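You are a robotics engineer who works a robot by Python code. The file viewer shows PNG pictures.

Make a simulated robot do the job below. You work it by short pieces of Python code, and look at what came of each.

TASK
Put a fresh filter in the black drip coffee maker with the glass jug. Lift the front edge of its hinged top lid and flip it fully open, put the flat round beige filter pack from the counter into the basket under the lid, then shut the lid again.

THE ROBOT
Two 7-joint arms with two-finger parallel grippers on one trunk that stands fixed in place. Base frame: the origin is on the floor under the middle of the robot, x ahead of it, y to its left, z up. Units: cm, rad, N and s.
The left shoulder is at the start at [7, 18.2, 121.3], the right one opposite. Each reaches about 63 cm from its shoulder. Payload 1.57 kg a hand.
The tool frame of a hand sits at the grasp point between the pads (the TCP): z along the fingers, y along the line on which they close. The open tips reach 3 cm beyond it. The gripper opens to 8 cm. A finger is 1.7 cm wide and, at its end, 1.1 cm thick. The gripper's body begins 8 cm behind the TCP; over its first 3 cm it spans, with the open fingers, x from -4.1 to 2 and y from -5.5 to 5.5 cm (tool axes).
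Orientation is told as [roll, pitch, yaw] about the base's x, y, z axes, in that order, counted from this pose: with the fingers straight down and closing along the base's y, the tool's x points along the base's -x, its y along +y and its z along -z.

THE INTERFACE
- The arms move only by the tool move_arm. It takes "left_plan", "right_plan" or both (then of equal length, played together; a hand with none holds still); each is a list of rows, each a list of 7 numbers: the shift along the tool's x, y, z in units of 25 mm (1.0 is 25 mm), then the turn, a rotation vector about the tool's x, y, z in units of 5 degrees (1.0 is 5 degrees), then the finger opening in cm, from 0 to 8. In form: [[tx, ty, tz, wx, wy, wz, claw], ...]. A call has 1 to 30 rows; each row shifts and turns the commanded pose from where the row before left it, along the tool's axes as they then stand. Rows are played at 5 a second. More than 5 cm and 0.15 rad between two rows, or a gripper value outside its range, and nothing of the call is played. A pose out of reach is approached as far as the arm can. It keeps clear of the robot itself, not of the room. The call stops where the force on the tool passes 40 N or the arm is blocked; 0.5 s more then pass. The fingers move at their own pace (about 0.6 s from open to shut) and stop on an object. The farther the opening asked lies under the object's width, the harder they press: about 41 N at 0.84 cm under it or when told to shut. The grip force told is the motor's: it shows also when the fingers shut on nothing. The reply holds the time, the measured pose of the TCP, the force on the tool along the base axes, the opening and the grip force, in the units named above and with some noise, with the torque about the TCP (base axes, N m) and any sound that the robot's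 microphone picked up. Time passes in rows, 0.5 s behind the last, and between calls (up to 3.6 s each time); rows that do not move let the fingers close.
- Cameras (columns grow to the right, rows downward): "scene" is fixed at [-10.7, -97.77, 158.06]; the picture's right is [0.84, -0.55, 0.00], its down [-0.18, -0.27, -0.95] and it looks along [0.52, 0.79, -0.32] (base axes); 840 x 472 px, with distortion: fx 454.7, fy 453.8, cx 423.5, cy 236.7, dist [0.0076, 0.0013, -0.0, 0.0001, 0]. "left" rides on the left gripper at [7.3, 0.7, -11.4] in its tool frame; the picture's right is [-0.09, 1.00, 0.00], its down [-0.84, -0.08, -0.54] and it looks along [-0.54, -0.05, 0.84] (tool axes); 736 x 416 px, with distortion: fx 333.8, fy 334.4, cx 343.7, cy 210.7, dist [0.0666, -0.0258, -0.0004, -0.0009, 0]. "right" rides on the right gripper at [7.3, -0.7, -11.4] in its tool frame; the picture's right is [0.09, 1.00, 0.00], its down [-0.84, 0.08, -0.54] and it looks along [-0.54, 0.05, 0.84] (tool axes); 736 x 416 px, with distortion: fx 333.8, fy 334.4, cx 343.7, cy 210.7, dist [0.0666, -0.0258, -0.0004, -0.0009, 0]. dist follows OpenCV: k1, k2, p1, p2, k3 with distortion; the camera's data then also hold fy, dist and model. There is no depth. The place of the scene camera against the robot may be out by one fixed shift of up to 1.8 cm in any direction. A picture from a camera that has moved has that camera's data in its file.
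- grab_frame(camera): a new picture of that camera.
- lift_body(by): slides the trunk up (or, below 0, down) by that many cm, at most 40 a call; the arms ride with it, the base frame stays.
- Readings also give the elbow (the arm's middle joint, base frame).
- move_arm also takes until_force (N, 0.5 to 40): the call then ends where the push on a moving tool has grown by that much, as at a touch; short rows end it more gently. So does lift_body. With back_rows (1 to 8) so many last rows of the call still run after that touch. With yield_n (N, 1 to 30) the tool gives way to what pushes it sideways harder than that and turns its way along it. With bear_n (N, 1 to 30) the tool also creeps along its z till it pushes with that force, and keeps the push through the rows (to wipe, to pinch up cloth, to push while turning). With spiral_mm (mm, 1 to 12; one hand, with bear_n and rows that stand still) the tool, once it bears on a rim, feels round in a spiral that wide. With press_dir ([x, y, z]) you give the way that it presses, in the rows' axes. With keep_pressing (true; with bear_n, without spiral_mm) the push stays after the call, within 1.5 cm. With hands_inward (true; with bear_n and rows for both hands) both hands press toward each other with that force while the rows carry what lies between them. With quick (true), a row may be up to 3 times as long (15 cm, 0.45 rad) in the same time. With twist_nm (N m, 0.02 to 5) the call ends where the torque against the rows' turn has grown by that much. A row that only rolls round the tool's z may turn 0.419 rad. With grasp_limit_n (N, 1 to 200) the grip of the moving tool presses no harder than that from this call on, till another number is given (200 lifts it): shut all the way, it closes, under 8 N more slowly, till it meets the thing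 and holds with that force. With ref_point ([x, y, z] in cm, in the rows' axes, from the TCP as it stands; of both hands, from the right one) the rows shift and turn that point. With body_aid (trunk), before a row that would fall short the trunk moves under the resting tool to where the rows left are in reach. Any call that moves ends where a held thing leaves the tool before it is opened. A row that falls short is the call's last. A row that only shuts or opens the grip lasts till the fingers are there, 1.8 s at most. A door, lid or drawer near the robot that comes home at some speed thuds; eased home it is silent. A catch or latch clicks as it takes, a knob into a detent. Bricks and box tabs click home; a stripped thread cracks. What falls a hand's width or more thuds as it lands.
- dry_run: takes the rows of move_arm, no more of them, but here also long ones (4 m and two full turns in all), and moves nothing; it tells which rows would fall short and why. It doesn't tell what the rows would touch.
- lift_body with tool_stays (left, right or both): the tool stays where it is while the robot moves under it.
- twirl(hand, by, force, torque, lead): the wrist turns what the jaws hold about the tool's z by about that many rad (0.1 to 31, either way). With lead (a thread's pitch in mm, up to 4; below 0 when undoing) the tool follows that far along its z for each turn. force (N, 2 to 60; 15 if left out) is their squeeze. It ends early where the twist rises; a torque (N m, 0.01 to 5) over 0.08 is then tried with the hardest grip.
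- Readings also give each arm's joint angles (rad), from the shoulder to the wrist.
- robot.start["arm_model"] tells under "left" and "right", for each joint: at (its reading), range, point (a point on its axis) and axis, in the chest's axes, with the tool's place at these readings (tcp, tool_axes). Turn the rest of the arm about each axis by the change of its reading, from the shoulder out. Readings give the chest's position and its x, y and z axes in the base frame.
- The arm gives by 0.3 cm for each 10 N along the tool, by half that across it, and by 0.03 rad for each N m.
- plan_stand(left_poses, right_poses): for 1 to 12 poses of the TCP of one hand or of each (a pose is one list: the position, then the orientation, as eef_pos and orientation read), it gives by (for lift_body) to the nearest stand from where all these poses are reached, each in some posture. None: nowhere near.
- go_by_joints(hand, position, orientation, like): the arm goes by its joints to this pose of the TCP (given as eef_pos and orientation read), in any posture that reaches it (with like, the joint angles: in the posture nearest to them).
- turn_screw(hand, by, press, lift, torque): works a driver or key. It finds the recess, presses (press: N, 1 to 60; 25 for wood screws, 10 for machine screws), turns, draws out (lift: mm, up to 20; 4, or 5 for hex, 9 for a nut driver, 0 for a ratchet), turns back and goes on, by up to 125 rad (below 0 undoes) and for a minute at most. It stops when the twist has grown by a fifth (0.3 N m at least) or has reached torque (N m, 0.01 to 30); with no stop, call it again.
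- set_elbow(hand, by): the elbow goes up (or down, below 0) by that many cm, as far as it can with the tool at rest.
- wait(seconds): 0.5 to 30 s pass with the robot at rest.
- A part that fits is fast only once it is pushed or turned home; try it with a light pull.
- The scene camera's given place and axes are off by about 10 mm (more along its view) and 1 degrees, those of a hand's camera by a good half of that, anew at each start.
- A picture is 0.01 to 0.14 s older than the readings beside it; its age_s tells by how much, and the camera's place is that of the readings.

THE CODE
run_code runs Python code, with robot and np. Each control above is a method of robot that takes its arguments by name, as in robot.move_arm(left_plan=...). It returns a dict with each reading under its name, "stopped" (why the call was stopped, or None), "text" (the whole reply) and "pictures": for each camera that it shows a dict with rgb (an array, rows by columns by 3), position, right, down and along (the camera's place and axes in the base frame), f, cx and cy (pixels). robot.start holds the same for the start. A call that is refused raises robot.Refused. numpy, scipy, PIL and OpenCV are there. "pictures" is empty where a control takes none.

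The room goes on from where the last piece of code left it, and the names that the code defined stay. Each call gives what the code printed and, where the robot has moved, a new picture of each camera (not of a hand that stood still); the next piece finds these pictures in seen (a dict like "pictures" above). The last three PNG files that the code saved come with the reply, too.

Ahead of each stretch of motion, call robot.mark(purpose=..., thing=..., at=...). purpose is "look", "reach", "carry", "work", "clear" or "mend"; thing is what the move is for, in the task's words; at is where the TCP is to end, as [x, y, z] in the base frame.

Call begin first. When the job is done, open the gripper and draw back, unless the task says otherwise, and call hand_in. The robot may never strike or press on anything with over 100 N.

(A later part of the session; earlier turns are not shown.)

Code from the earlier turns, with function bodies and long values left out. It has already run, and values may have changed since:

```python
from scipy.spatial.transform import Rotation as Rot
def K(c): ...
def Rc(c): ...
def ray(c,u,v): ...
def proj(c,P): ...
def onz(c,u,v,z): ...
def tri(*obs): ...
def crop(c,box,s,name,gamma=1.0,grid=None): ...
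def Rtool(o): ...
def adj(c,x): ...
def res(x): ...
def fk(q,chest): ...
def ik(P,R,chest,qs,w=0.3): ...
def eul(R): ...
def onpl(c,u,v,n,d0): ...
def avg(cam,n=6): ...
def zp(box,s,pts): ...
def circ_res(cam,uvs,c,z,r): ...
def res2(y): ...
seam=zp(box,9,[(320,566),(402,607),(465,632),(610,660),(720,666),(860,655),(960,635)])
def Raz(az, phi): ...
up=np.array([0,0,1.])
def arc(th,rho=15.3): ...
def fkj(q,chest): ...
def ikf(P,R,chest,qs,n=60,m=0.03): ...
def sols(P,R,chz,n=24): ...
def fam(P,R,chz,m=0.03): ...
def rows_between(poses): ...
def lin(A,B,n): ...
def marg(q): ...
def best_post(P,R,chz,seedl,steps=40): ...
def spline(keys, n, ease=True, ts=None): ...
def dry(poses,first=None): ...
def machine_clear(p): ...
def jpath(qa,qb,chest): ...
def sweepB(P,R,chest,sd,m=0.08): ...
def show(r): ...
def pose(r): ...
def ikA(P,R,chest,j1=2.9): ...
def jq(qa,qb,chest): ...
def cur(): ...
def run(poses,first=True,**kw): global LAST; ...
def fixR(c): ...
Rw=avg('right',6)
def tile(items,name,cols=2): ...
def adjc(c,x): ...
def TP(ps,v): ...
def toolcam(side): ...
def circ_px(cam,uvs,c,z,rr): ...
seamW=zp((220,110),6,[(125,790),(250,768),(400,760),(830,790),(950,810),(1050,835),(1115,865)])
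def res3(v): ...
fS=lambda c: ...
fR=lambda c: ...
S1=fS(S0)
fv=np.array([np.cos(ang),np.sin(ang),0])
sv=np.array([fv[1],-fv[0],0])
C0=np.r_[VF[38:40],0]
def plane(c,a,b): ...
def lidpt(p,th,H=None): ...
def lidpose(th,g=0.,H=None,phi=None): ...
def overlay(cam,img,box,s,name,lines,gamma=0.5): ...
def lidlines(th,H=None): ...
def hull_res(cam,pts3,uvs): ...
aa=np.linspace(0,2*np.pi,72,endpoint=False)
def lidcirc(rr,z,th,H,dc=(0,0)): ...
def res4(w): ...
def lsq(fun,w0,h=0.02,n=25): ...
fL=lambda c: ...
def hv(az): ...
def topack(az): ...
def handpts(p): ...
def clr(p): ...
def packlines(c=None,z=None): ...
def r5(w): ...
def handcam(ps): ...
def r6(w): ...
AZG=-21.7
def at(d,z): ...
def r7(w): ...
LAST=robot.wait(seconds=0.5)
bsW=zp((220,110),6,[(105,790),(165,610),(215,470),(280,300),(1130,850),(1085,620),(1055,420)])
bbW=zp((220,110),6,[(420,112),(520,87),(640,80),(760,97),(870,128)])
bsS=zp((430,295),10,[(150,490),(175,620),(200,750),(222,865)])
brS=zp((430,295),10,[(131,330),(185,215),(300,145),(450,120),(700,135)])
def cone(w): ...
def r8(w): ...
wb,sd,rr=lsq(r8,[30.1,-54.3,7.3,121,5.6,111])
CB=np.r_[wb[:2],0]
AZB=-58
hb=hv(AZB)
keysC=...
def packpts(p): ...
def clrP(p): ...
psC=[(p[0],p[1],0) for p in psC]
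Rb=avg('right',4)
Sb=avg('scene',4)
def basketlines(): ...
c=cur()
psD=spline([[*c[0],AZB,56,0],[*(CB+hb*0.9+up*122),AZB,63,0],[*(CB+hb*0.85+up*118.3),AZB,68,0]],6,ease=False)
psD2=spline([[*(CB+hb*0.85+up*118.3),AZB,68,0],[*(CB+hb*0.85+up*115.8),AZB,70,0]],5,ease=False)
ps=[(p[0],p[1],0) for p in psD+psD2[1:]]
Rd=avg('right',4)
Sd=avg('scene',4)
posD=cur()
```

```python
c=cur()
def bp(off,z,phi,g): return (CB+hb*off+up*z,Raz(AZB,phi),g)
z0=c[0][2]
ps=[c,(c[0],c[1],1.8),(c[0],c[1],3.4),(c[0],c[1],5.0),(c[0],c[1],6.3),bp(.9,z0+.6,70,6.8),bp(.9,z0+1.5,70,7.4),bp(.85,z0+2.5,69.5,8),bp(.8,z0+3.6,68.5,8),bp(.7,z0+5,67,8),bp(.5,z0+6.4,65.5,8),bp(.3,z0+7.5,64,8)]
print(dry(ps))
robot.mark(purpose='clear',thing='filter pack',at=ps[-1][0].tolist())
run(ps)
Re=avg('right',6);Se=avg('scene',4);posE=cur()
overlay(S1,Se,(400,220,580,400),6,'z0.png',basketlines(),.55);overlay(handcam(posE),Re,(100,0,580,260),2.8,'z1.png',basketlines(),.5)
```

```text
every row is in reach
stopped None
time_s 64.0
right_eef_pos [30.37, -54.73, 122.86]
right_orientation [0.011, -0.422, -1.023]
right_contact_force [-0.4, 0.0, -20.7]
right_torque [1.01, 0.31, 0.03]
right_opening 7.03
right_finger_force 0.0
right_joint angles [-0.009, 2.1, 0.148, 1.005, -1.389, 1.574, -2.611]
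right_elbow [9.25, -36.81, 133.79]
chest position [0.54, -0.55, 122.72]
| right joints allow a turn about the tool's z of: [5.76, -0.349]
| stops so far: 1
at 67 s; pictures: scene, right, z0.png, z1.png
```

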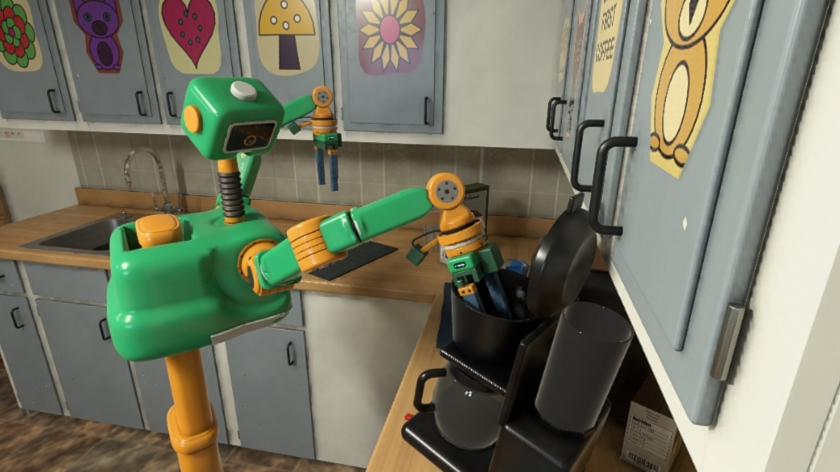

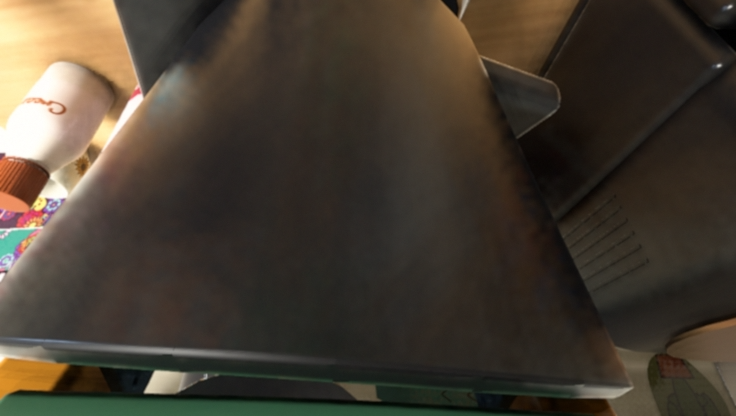

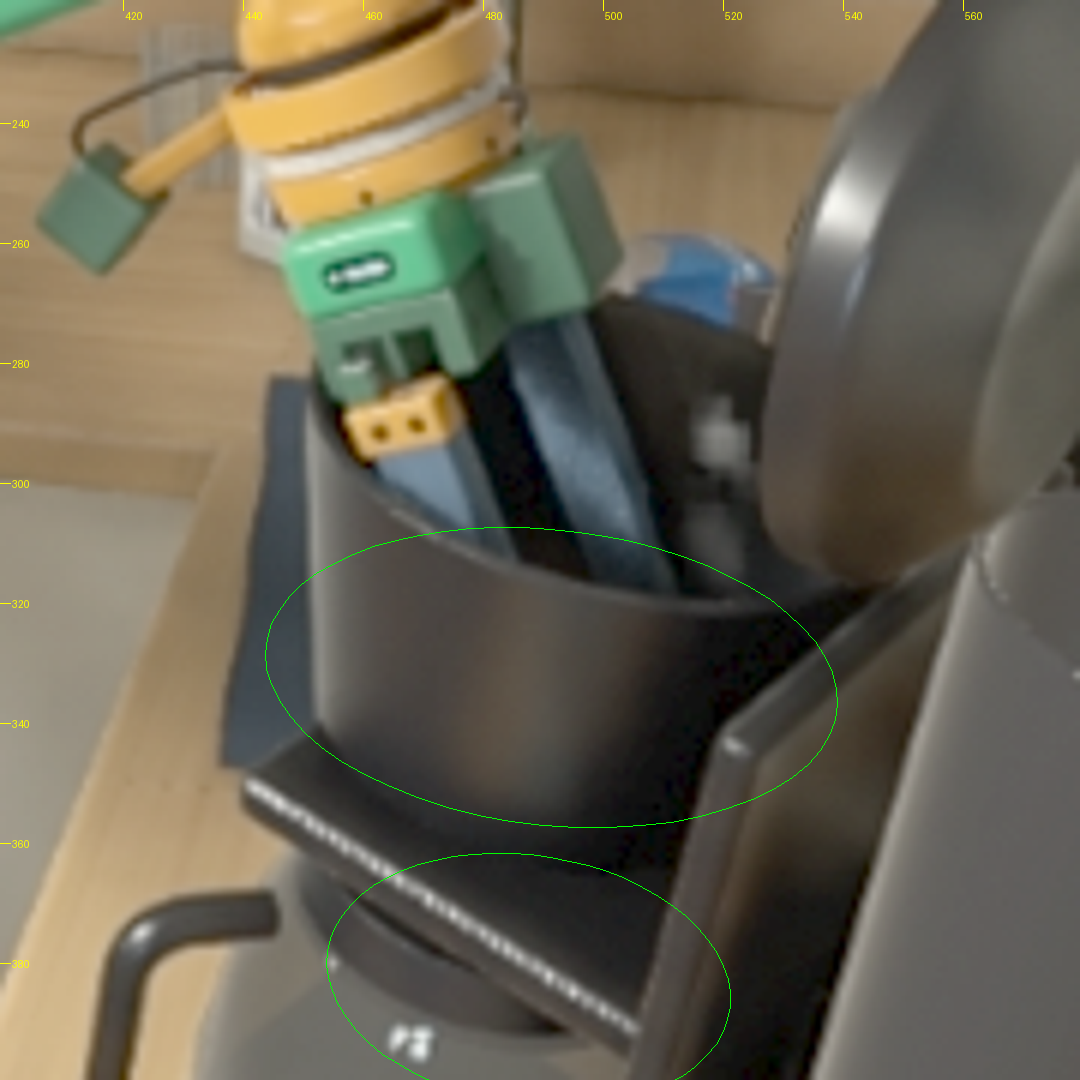

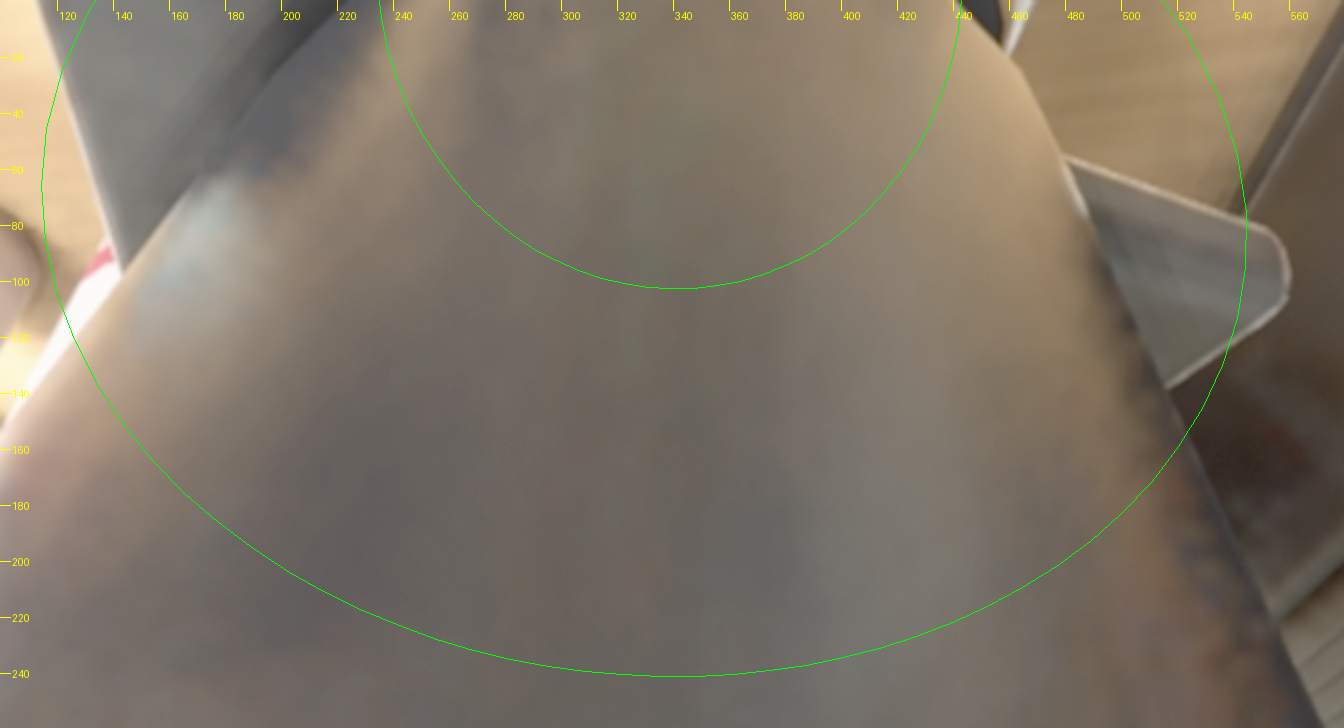

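```python
print(LAST['text'])
Sf=avg('scene',4);Rf=avg('right',2)
print('change since last',np.abs(Sf['rgb'].astype(int)-Se['rgb'].astype(int))[180:,390:660].mean())
crop(Sf,(390,320,640,472),5.6,'z0.png',.5,10);crop(Sf,(490,180,660,360),7,'z1.png',.5,10);crop(Sb,(390,320,640,472),5.6,'z2.png',.5,10)
```

```text
time_s: 64.0
left_eef_pos: [33.74, 17.96, 131.11]
left_orientation: [-0.001, -0.001, 0.003]
left_contact_force: [0.5, 0.7, -0.7]
left_torque: [-0.03, -0.01, 0.01]
left_opening: 8.0
left_finger_force: 0.1
left_joint angles: [2.766, 0.319, -2.463, 0.96, 2.616, -2.004, 0.353]
left_elbow: [16.41, 23.65, 142.12]
right_eef_pos: [30.37, -54.73, 122.86]
right_orientation: [0.011, -0.422, -1.023]
right_contact_force: [-0.4, 0.0, -20.7]
right_torque: [1.01, 0.31, 0.03]
right_opening: 7.03
right_finger_force: 0.0
right_joint angles: [-0.009, 2.1, 0.148, 1.005, -1.389, 1.574, -2.611]
right_elbow: [9.25, -36.81, 133.79]
right joints allow a turn about the tool's z of: [5.76, -0.349]
trunk travel left (down, up): [-86.6, 7.4]
chest position: [0.54, -0.55, 122.72]
chest axes: [[1.0, 0.0, -0.0042], [0.0, 1.0, 0.0057], [0.0042, -0.0057, 1.0]]
stops so far: 1
change since last 0.679405547099611
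at 70 s; pictures: z0.png, z1.png, z2.png
```

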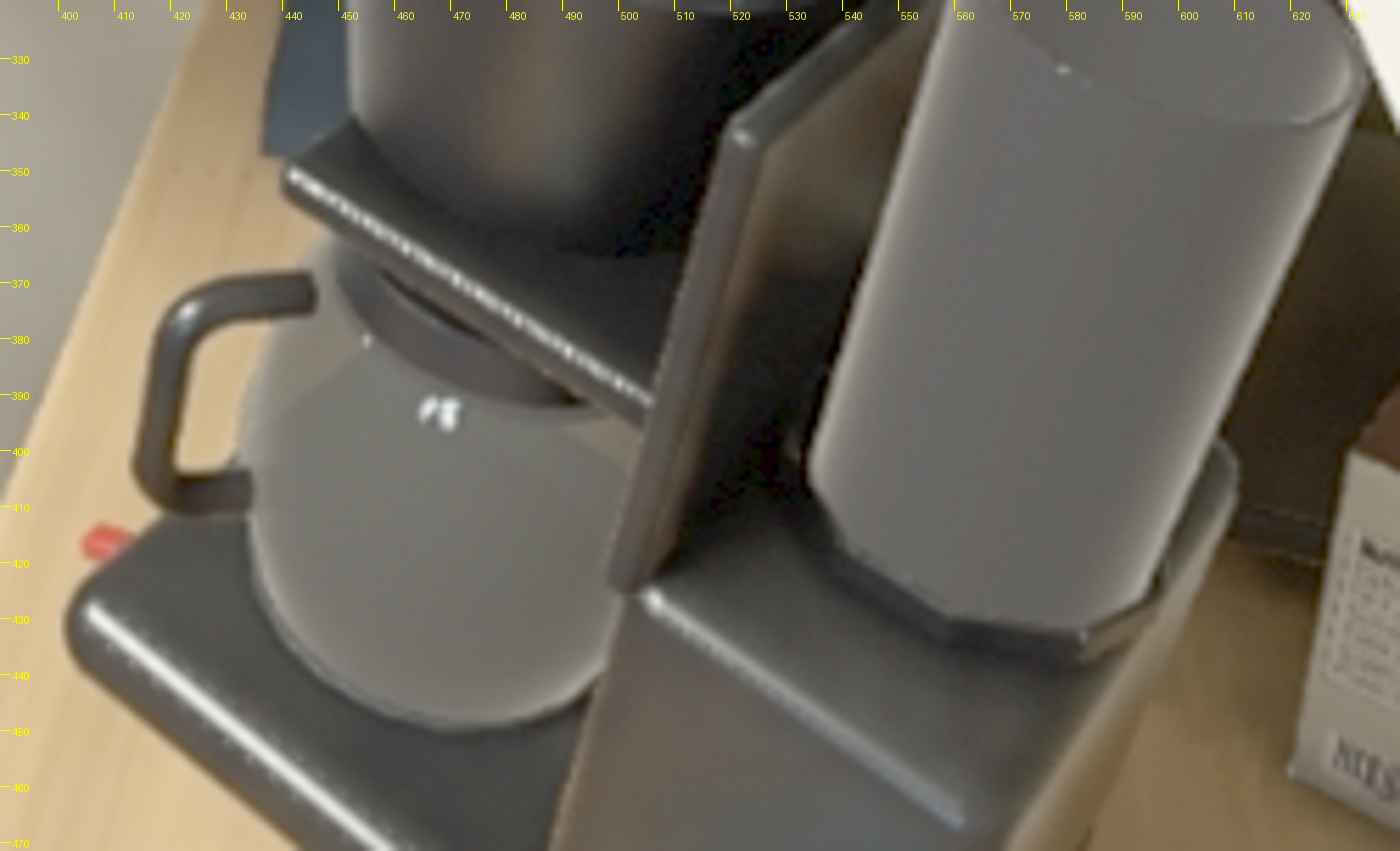

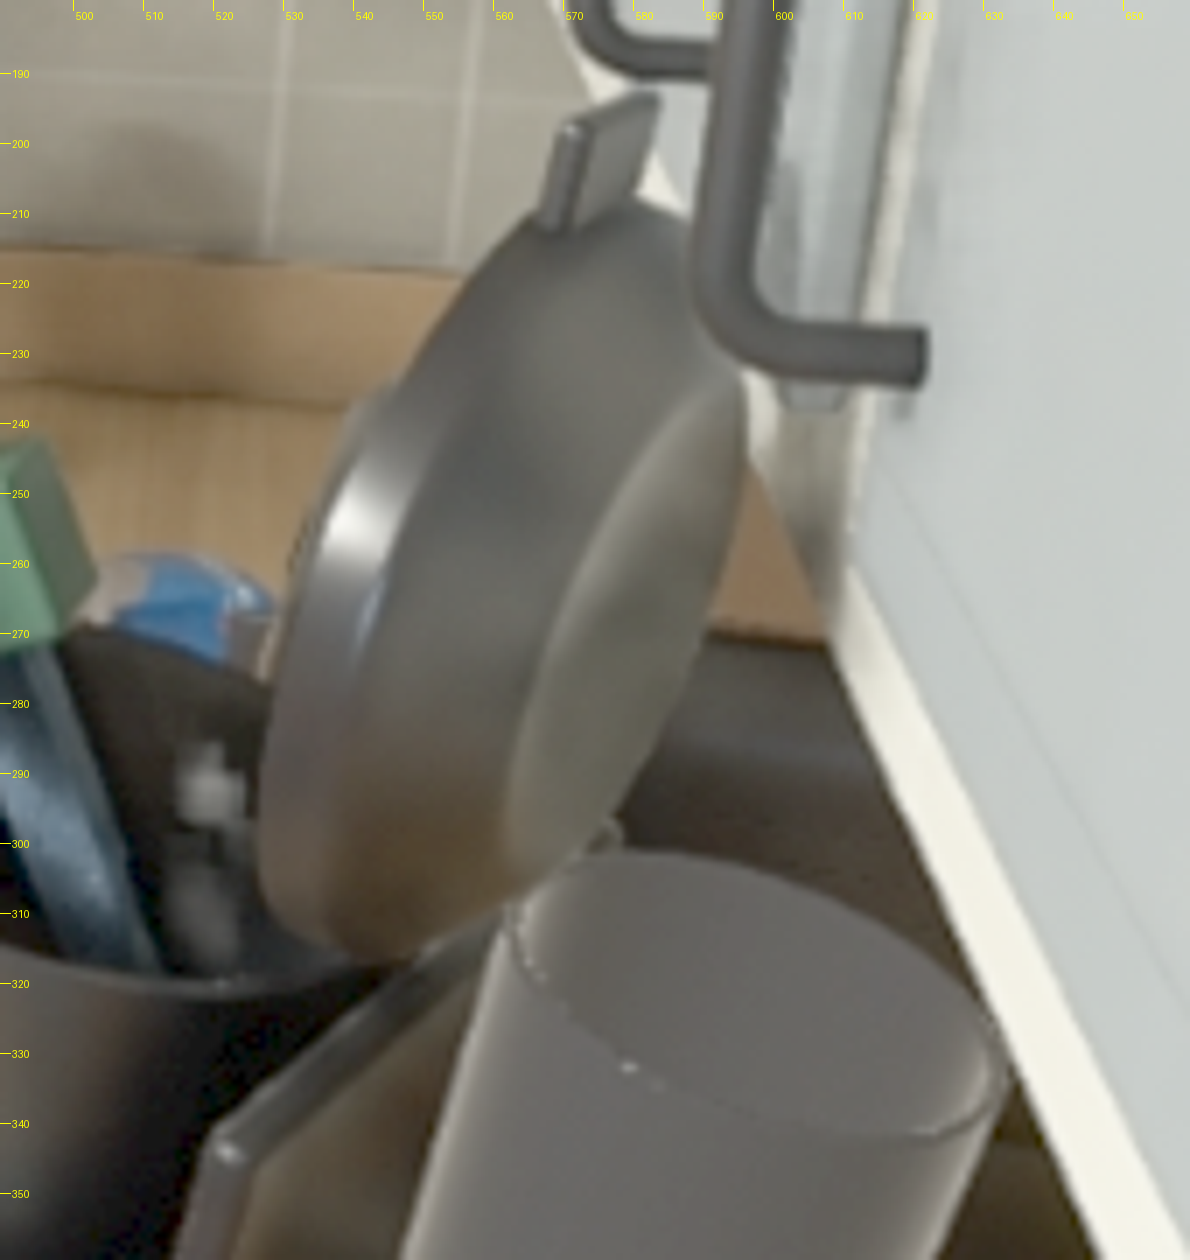

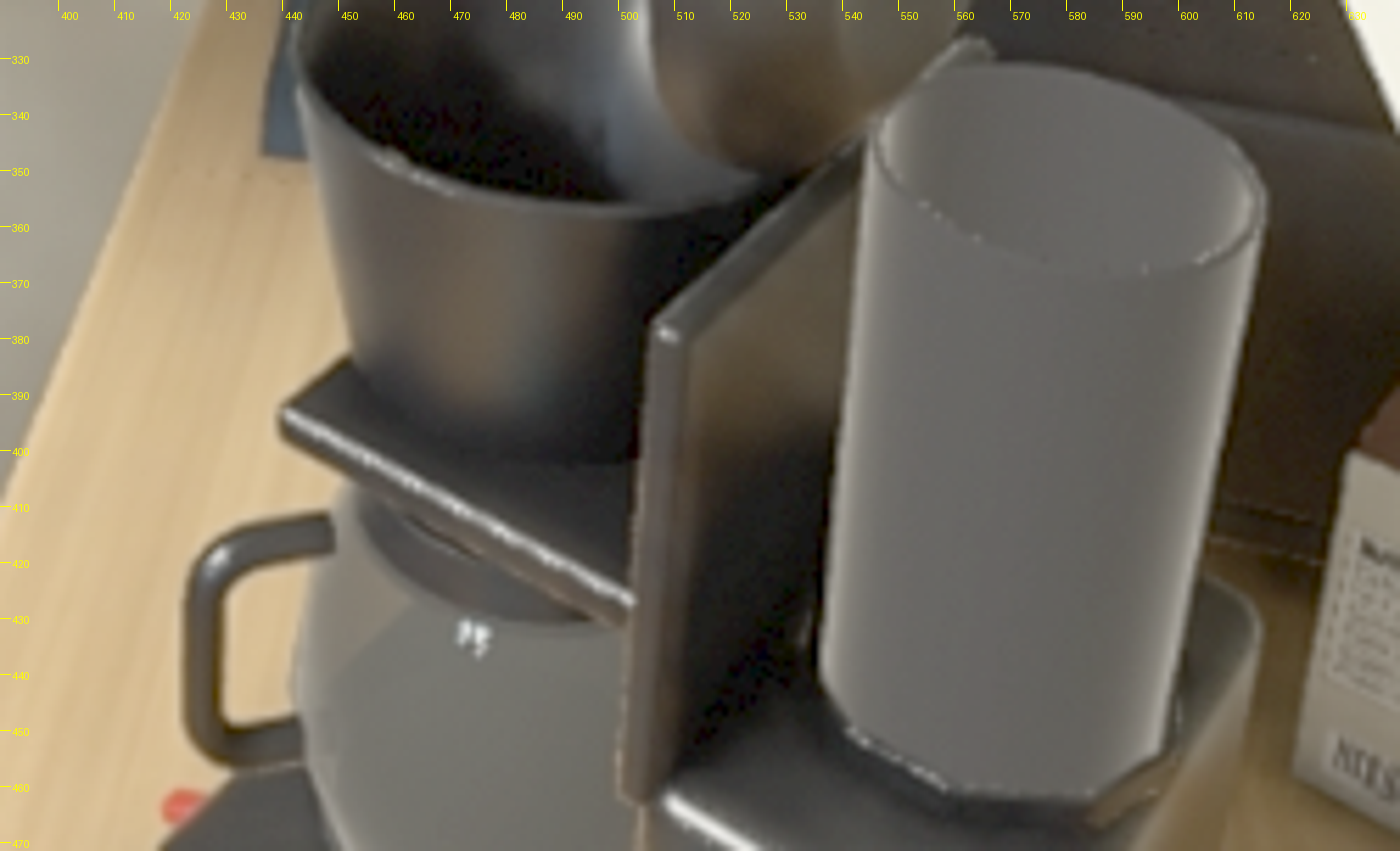

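```python
B1=(390,320)
def mpt(uv,s_): return onpl(S1,*uv,sv,C0@sv+s_)
rest=zp(B1,5.6,[(290,412),(667,333),(632,803),(975,40),(1255,625),(632,600),(1095,815)]);now=zp(B1,5.6,[(297,176),(741,133),(622,592)])+zp((490,180),7,[(605,820)])+zp(B1,5.6,[(1235,470),(652,405),(1080,655)])
MP=[mpt(uv,s_) for uv,s_ in zip(rest,(-7.2,-8.3,-8.4,8.2,8,-7.2,-3.2))]
MP.append(onz(S1,*zp(B1,5.6,[(185,808)])[0],93));now+=zp(B1,5.6,[(105,543)])
MP.append(mpt((534.5,236.4),-1.7));now+=zp((490,180),7,[(570,130)])
MP=np.array(MP);Fm=np.c_[fv,sv,up];print((MP-C0)@Fm)
G0=posD[0]+posD[1]@np.array([-.8,0,3.])
def Tm(w,P): return (np.array(P)-G0)@Rot.from_rotvec(Fm@np.radians(w[3:])).as_matrix().T+G0+Fm@w[:3]
Gn=posE[0]+posE[1]@np.array([-.8,0,3.])
shelfR=C0+fv*3.87+sv*7.39+up*112.01
def r9(w): return np.r_[((proj(S1,Tm(w,MP))-np.array(now))/np.r_[[1]*7,1.5,2][:,None]).ravel(),(proj(fR(Rf),Tm(w,shelfR))[0]-(559.5,103))/4,((Tm(w,G0)-Gn)@Fm)/[.5,.3,1.5]]
wm,sd,rr=lsq(r9,[0,0,6.5,0,8,0]);print('shift f,s,z',wm[:3],'rot f,s,z',wm[3:],sd,np.abs(rr).max())
print('tips moved',(Gn-G0)@Fm)
for nm,P in dict(rearL=(-18,-8.3,91.05),rearR=(-18,8.3,91.05),frontL=(8,-8.3,91.05),frontR=(8,8.3,91.05),tab=(-7,1.8,138.3),dome=(-10,2,134)).items():
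    Q=Tm(wm,C0+Fm@np.array(P));print(nm,(Q-C0)@Fm,round(Q[0]-Q[1],1))
print('block rear',(mpt(zp(B1,5.6,[(1255,625)])[0],8)-C0)@Fm)
```

```text
[[  3.6   -7.2  112.01]
 [ -7.85  -8.3  120.79]
 [ -8.04  -8.4  107.24]
 [ -7.92   8.2  121.03]
 [-17.54   8.   106.93]
 [ -6.97  -7.2  111.95]
 [-17.28  -3.2  109.03]
 [  8.9   -5.02  93.  ]
 [ -6.39  -1.7  138.01]]
shift f,s,z [-0.11 -0.03  6.55] rot f,s,z [0.35 9.23 0.76] [0.06 0.12 0.11 0.38 0.3  0.35] 1.6636515106749812
tips moved [ 0.17 -0.2   7.02]
rearL [-14.44  -8.29  95.45] 96.9
rearR [-14.21   8.31  95.37] 107.7
frontL [11.22 -8.62 99.62] 64.7
frontR [11.45  7.98 99.54] 75.5
tab [-11.03   2.01 143.8 ] 99.5
dome [-13.3    2.22 139.07] 102.5
block rear [-17.54   8.   106.93]
at 70 s; pictures: none, as the robot has not moved
```

```python
cmdE=ps[-1]
rear=np.array([Tm(wm,C0+Fm@np.array([-18,s_,91.05])) for s_ in(-8.3,8.3)]);front=np.array([Tm(wm,C0+Fm@np.array([8,s_,91.05])) for s_ in(-8.3,8.3)])
topp=np.array([Tm(wm,C0+Fm@np.array(P)) for P in((-7,1.8,138.3),(-10,2,134))])
def step(beta,clear):
    Rm=Rot.from_rotvec(-sv*np.radians(beta)).as_matrix();rot=lambda P:(P-Gn)@Rm.T+Gn
    dz=91.05+clear-min(rot(rear)[:,2].min(),rot(front)[:,2].min())
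    T=lambda P:rot(P)+up*dz
    return (T(cmdE[0]),Rm@cmdE[1],8.0),T
sched=[(0,4.32),(.15,4.0),(.4,3.5),(.7,2.95),(1.1,2.4),(1.6,1.85),(2.2,1.35),(2.9,1.0),(3.7,.85),(4.5,.8),(5.3,.8),(6.1,.8),(6.9,.8),(7.5,.8)]
psL=[]
for b_,cl_ in sched:
    p,T=step(b_,cl_);psL.append(p);print(b_,p[0],'rear',((T(rear)-C0)@Fm).mean(0),'front z',T(front)[:,2].mean().round(2),'x-y',(T(topp)[:,0]-T(topp)[:,1]))
psL[0]=(cmdE[0],cmdE[1],8.0)
robot.mark(purpose='mend',thing='coffee maker',at=psL[-1][0].tolist())
run(psL,first=False,until_force=9)
Sg2=avg('scene',3);Rg2=avg('right',1);posL=cur()
crop(Sg2,(390,320,640,472),5.6,'z0.png',.5,10);crop(Sg2,(430,200,640,380),6,'z1.png',.5,10)
```

```text
0 [ 30.31 -54.53 123.47] rear [-14.33   0.01  95.41] front z 99.58 x-y [ 99.51 102.48]
0.15 [ 30.31 -54.52 123.12] rear [-14.39   0.01  95.09] front z 99.2 x-y [ 99.44 102.42]
0.4 [ 30.31 -54.51 122.56] rear [-14.5    0.01  94.59] front z 98.59 x-y [ 99.31 102.32]
0.7 [ 30.3  -54.49 121.93] rear [-14.63   0.01  94.04] front z 97.9 x-y [ 99.16 102.19]
1.1 [ 30.29 -54.47 121.28] rear [-14.81   0.01  93.49] front z 97.17 x-y [ 98.95 102.03]
1.6 [ 30.29 -54.45 120.6 ] rear [-15.02   0.01  92.94] front z 96.4 x-y [ 98.7  101.83]
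2.2 [ 30.28 -54.42 119.95] rear [-15.28   0.01  92.45] front z 95.63 x-y [ 98.39 101.58]
2.9 [ 30.27 -54.38 119.41] rear [-15.58   0.01  92.1 ] front z 94.97 x-y [ 98.03 101.29]
3.7 [ 30.26 -54.34 119.04] rear [-15.92   0.01  91.95] front z 94.46 x-y [ 97.61 100.95]
4.5 [ 30.25 -54.31 118.77] rear [-16.26   0.01  91.9 ] front z 94.05 x-y [ 97.2  100.62]
5.3 [ 30.23 -54.27 118.54] rear [-16.59   0.01  91.9 ] front z 93.69 x-y [ 96.78 100.28]
6.1 [ 30.22 -54.23 118.31] rear [-16.92   0.01  91.9 ] front z 93.33 x-y [96.36 99.94]
6.9 [ 30.21 -54.19 118.07] rear [-17.25   0.01  91.91] front z 92.97 x-y [95.94 99.59]
7.5 [ 30.2  -54.17 117.89] rear [-17.5    0.01  91.91] front z 92.69 x-y [95.63 99.33]
stopped None
time_s 74.0
right_eef_pos [30.41, -54.24, 117.13]
right_orientation [-0.023, -0.532, -0.998]
right_contact_force [0.7, 0.1, -21.4]
right_torque [1.37, 0.34, -0.01]
right_opening 7.09
right_finger_force 0.1
right_joint angles [0.532, 1.878, -0.271, 1.511, -1.731, 1.51, -2.327]
right_elbow [5.81, -39.37, 129.26]
chest position [0.54, -0.86, 122.97]
| right joints allow a turn about the tool's z of: [5.411, -0.698]
| stops so far: 1
at 75 s; pictures: scene, right, z0.png, z1.png
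```

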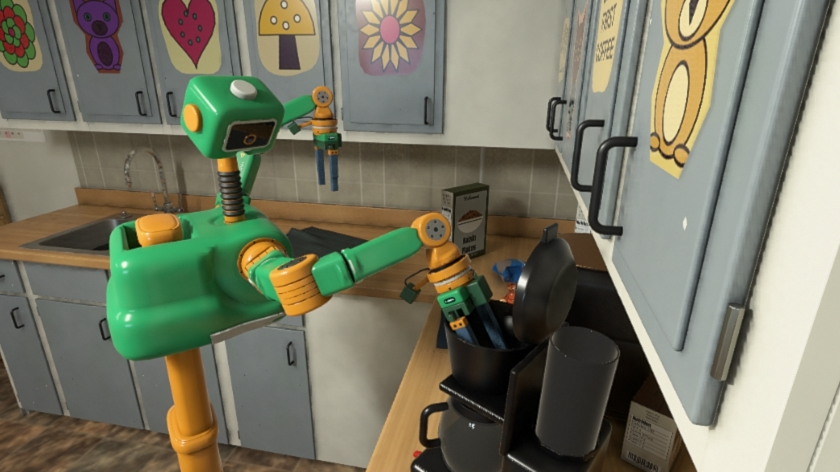

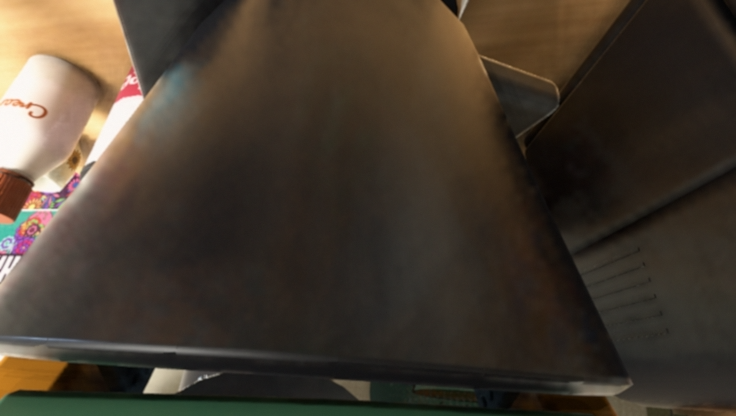

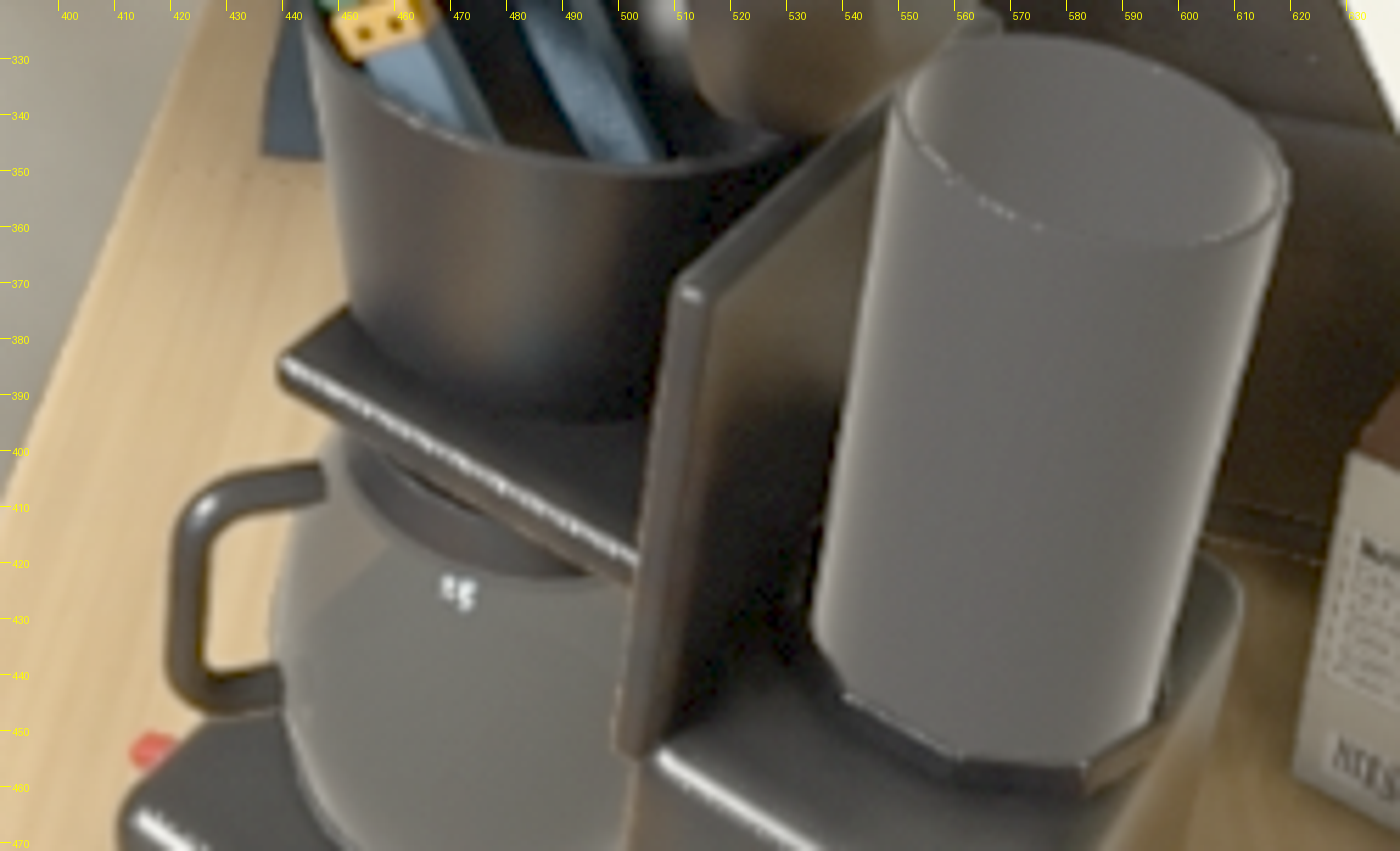

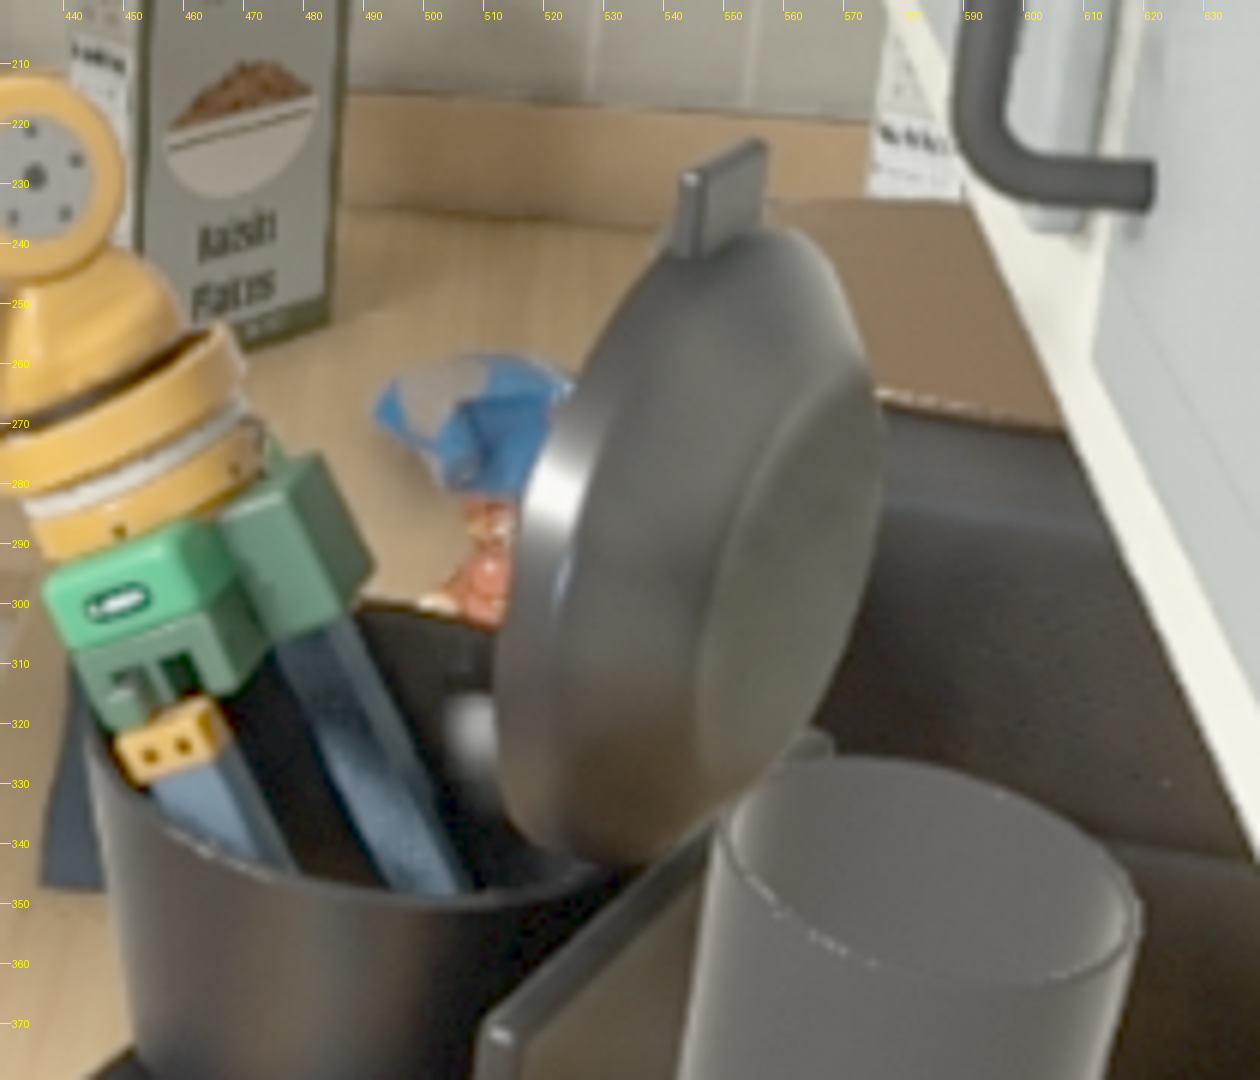

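```python
now=zp(B1,5.6,[(290,365),(692,292),(630,757),(985,8),(1238,595),(636,563),(1085,785),(152,752)])+zp((430,200),6,[(692,178)])
Gn=posL[0]+posL[1]@np.array([-.8,0,3.]);Rf=Rg2
wm,sd,rr=lsq(r9,[0,0,1,0,3,0]);print('shift f,s,z',wm[:3],'rot f,s,z',wm[3:],np.abs(rr).max())
rear=np.array([Tm(wm,C0+Fm@np.array([-18,s_,91.05])) for s_ in(-8.3,8.3)]);front=np.array([Tm(wm,C0+Fm@np.array([8,s_,91.05])) for s_ in(-8.3,8.3)])
print((rear-C0)@Fm,(front-C0)@Fm)
cmdE=psL[-1];tilt=wm[4];cl0=rear[:,2].min()-91.05
assert 1<tilt<4 and 0.1<cl0<1.3
psM=[(cmdE[0],cmdE[1],8.0)]
for fr,cl_ in((.25,cl0*.9),(.5,cl0*.75),(.75,cl0*.55),(1,cl0*.35),(1,0.05)):
    psM.append(step(tilt*fr,cl_)[0])
base=psM[-1]
for k in (1,2,3,4,5):
    Rm=Rot.from_rotvec(sv*np.radians(2.3*k/5)).as_matrix()
    psM.append((base[0]-up*0.72*k/5,Rm@base[1],8.0))
psM+= [psM[-1],psM[-1]]
robot.mark(purpose='mend',thing='coffee maker',at=psM[-1][0].tolist())
run(psM,first=False);print([l for l in LAST['text'].split('\n') if 'mean' in l])
Sm=avg('scene',3);Rm2=avg('right',1);posM=cur()
crop(Sm,(390,320,640,472),5.6,'z0.png',.5,10)
```

```text
shift f,s,z [0.21 0.18 1.11] rot f,s,z [0.78 2.74 1.13] 0.7811469408444509
[[-16.89  -8.13  91.57]
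 [-16.56   8.46  91.35]] [[ 9.07 -8.64 92.81]
 [ 9.41  7.96 92.6 ]]
stopped None
time_s 78.2
right_eef_pos [30.15, -54.18, 115.81]
right_orientation [-0.023, -0.578, -1.007]
right_contact_force [-2.1, 1.7, -9.0]
right_torque [0.63, -0.29, -0.1]
right_opening 7.1
right_finger_force 0.1
right_joint angles [0.637, 1.899, -0.454, 1.592, -1.761, 1.408, -2.26]
right_elbow [5.14, -39.39, 128.9]
chest position [0.17, -0.41, 123.03]
| right joints allow a turn about the tool's z of: [5.236, -0.698]
| stops so far: 1
['left_mean force: [-0.21, 0.07, -0.33]', 'right_mean force: [-2.07, 0.89, -10.2]']
at 80 s; pictures: scene, right, z0.png
```

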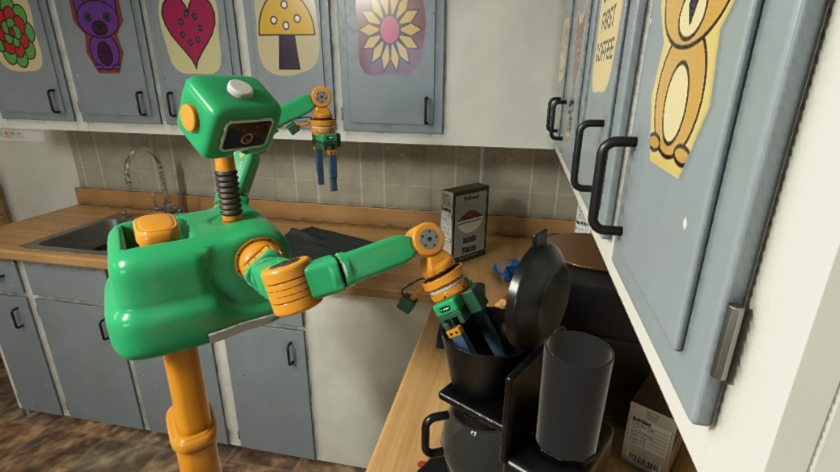

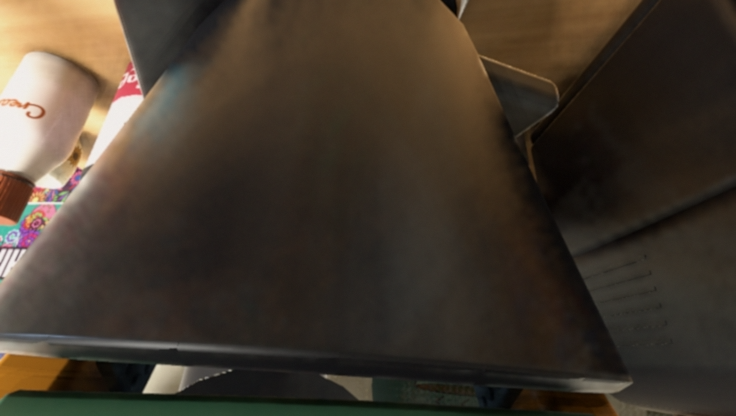

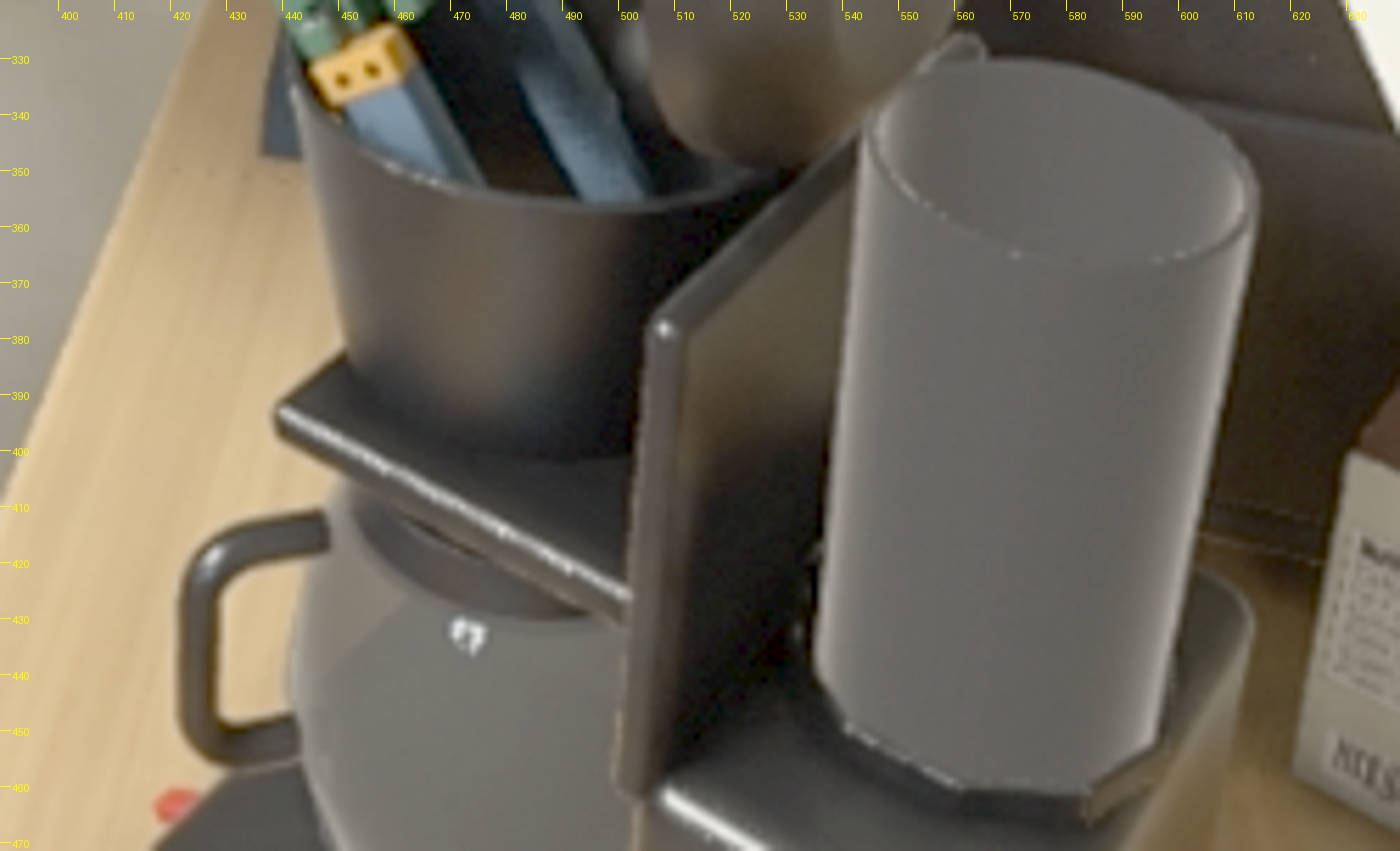

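```python
b0=psM[-1];Rm=Rot.from_rotvec(sv*np.radians(1.2)).as_matrix();Rh_=Rot.from_rotvec(sv*np.radians(.6)).as_matrix()
b1=(b0[0]-up*0.3-sv*0.05,Rm@b0[1])
psN=[b0,(b0[0]-up*.15,Rh_@b0[1],8),(*b1,8),(*b1,8),(*b1,6.2),(*b1,6.2),(*b1,6.2)]
run(psN,first=False);print([l for l in LAST['text'].split('\n') if 'mean' in l])
Sn=avg('scene',3);posN=cur()
d=np.abs(Sn['rgb'].astype(int)-Sb['rgb'].astype(int)).sum(2);crop(np.clip(d*3,0,255).astype(np.uint8),(400,220,660,472),3,'z0.png')
crop(Sn,(420,280,560,380),9,'z1.png',.45,10)
```

```text
stopped None
time_s 83.2
right_eef_pos [30.03, -54.06, 115.82]
right_orientation [-0.032, -0.566, -1.001]
right_contact_force [-0.7, -1.3, -0.2]
right_torque [0.0, -0.02, 0.0]
right_opening 6.24
right_finger_force 0.0
right_joint angles [0.625, 1.892, -0.44, 1.578, -1.756, 1.422, -2.274]
right_elbow [5.22, -39.34, 128.89]
chest position [0.17, -0.27, 123.05]
| right joints allow a turn about the tool's z of: [5.236, -0.698]
| stops so far: 1
['left_mean force: [0.19, -0.11, 0.02]', 'right_mean force: [-0.33, -1.56, 0.02]']
at 83 s; pictures: scene, right, z0.png, z1.png
```

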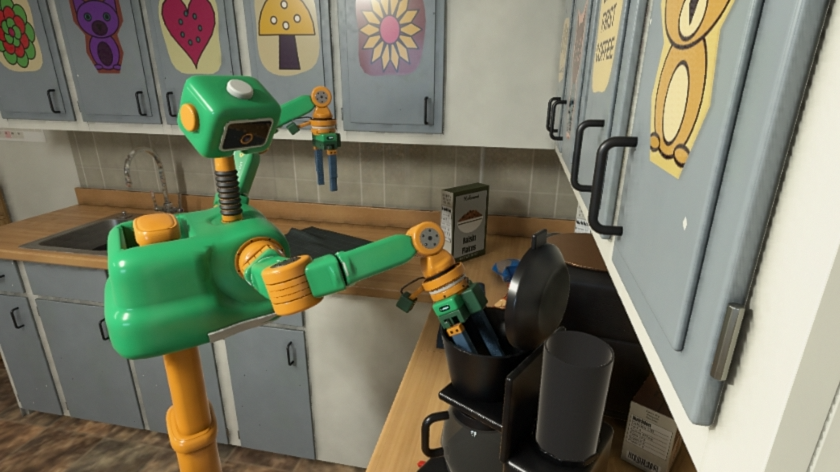

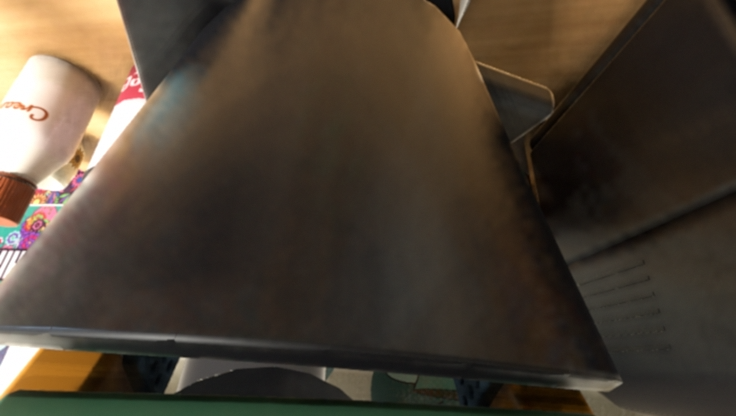

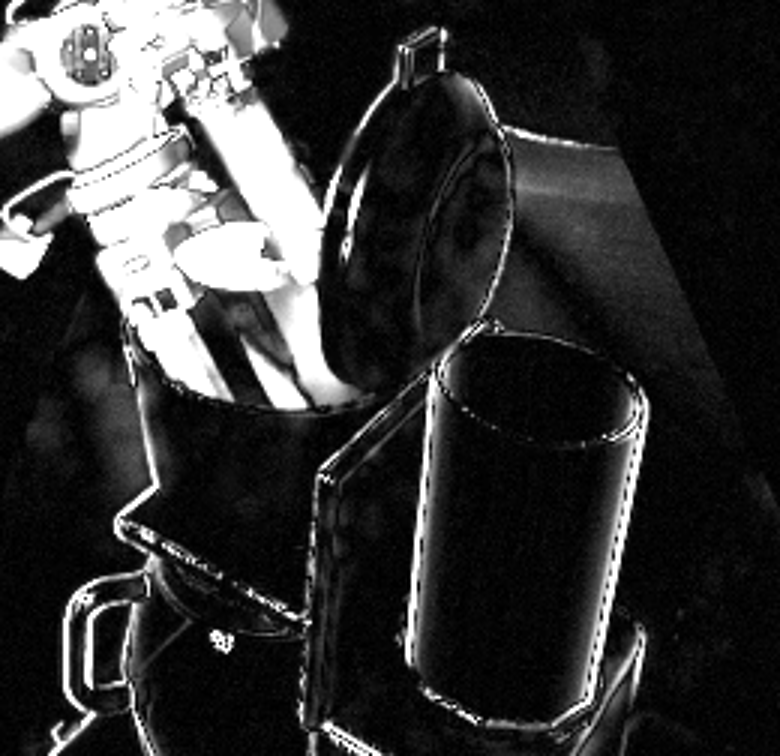

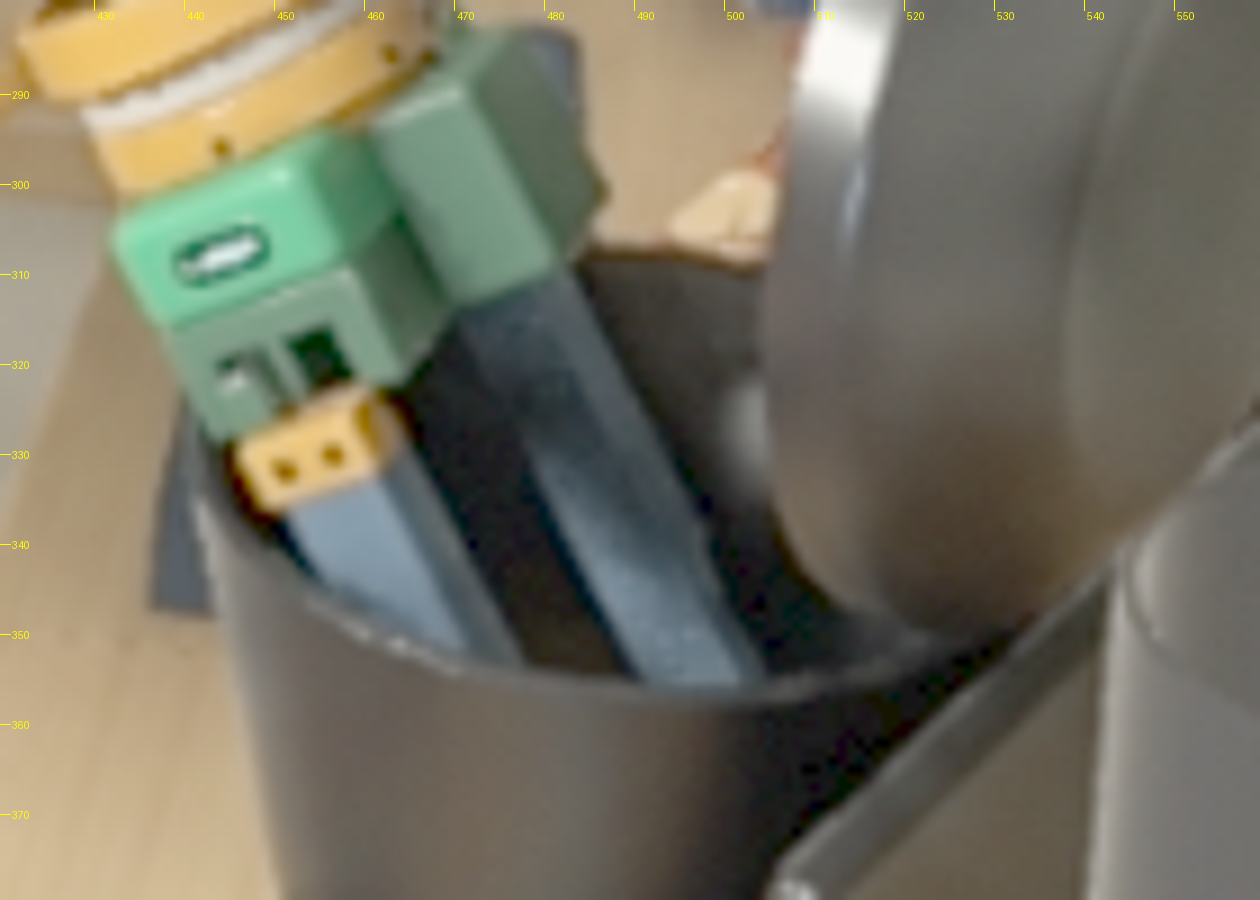

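```python
c=cur();z0=c[0][2];CB2=CB+fv*0.15
def bp2(off,z,phi,g): return (CB2+hb*off+up*z,Raz(AZB,phi),g)
ps=[c,bp2(0,z0+.6,58.5,6.2),bp2(.15,z0+1.4,60,6.2),bp2(.3,z0+2.3,61.5,6.2),bp2(.35,z0+3.3,62.5,6.2),bp2(.35,z0+4.3,63,6.2),bp2(.35,z0+5.3,63,6.2),bp2(.35,z0+6.3,63,7.2),bp2(.3,z0+7.3,63,7.2),bp2(.2,z0+8.2,62.5,7.2)]
print(dry(ps))
robot.mark(purpose='clear',thing='filter pack',at=ps[-1][0].tolist())
run(ps,until_force=5)
Re=avg('right',6);Se=avg('scene',4);posE=cur()
overlay(S1,Se,(400,220,580,400),6,'z0.png',basketlines(),.55);overlay(handcam(posE),Re,(100,0,580,260),2.8,'z1.png',basketlines(),.5)
```

```text
every row is in reach
stopped None
time_s 86.9
right_eef_pos [30.28, -54.32, 123.98]
right_orientation [-0.007, -0.475, -1.006]
right_contact_force [-0.1, -0.2, -0.4]
right_torque [0.0, -0.01, -0.01]
right_opening 7.24
right_finger_force 0.1
right_joint angles [-0.002, 2.079, 0.22, 1.04, -1.48, 1.595, -2.592]
right_elbow [9.05, -36.93, 133.93]
chest position [0.28, -0.16, 122.67]
| right joints allow a turn about the tool's z of: [5.585, -0.349]
| stops so far: 1
at 87 s; pictures: scene, right, z0.png, z1.png
```

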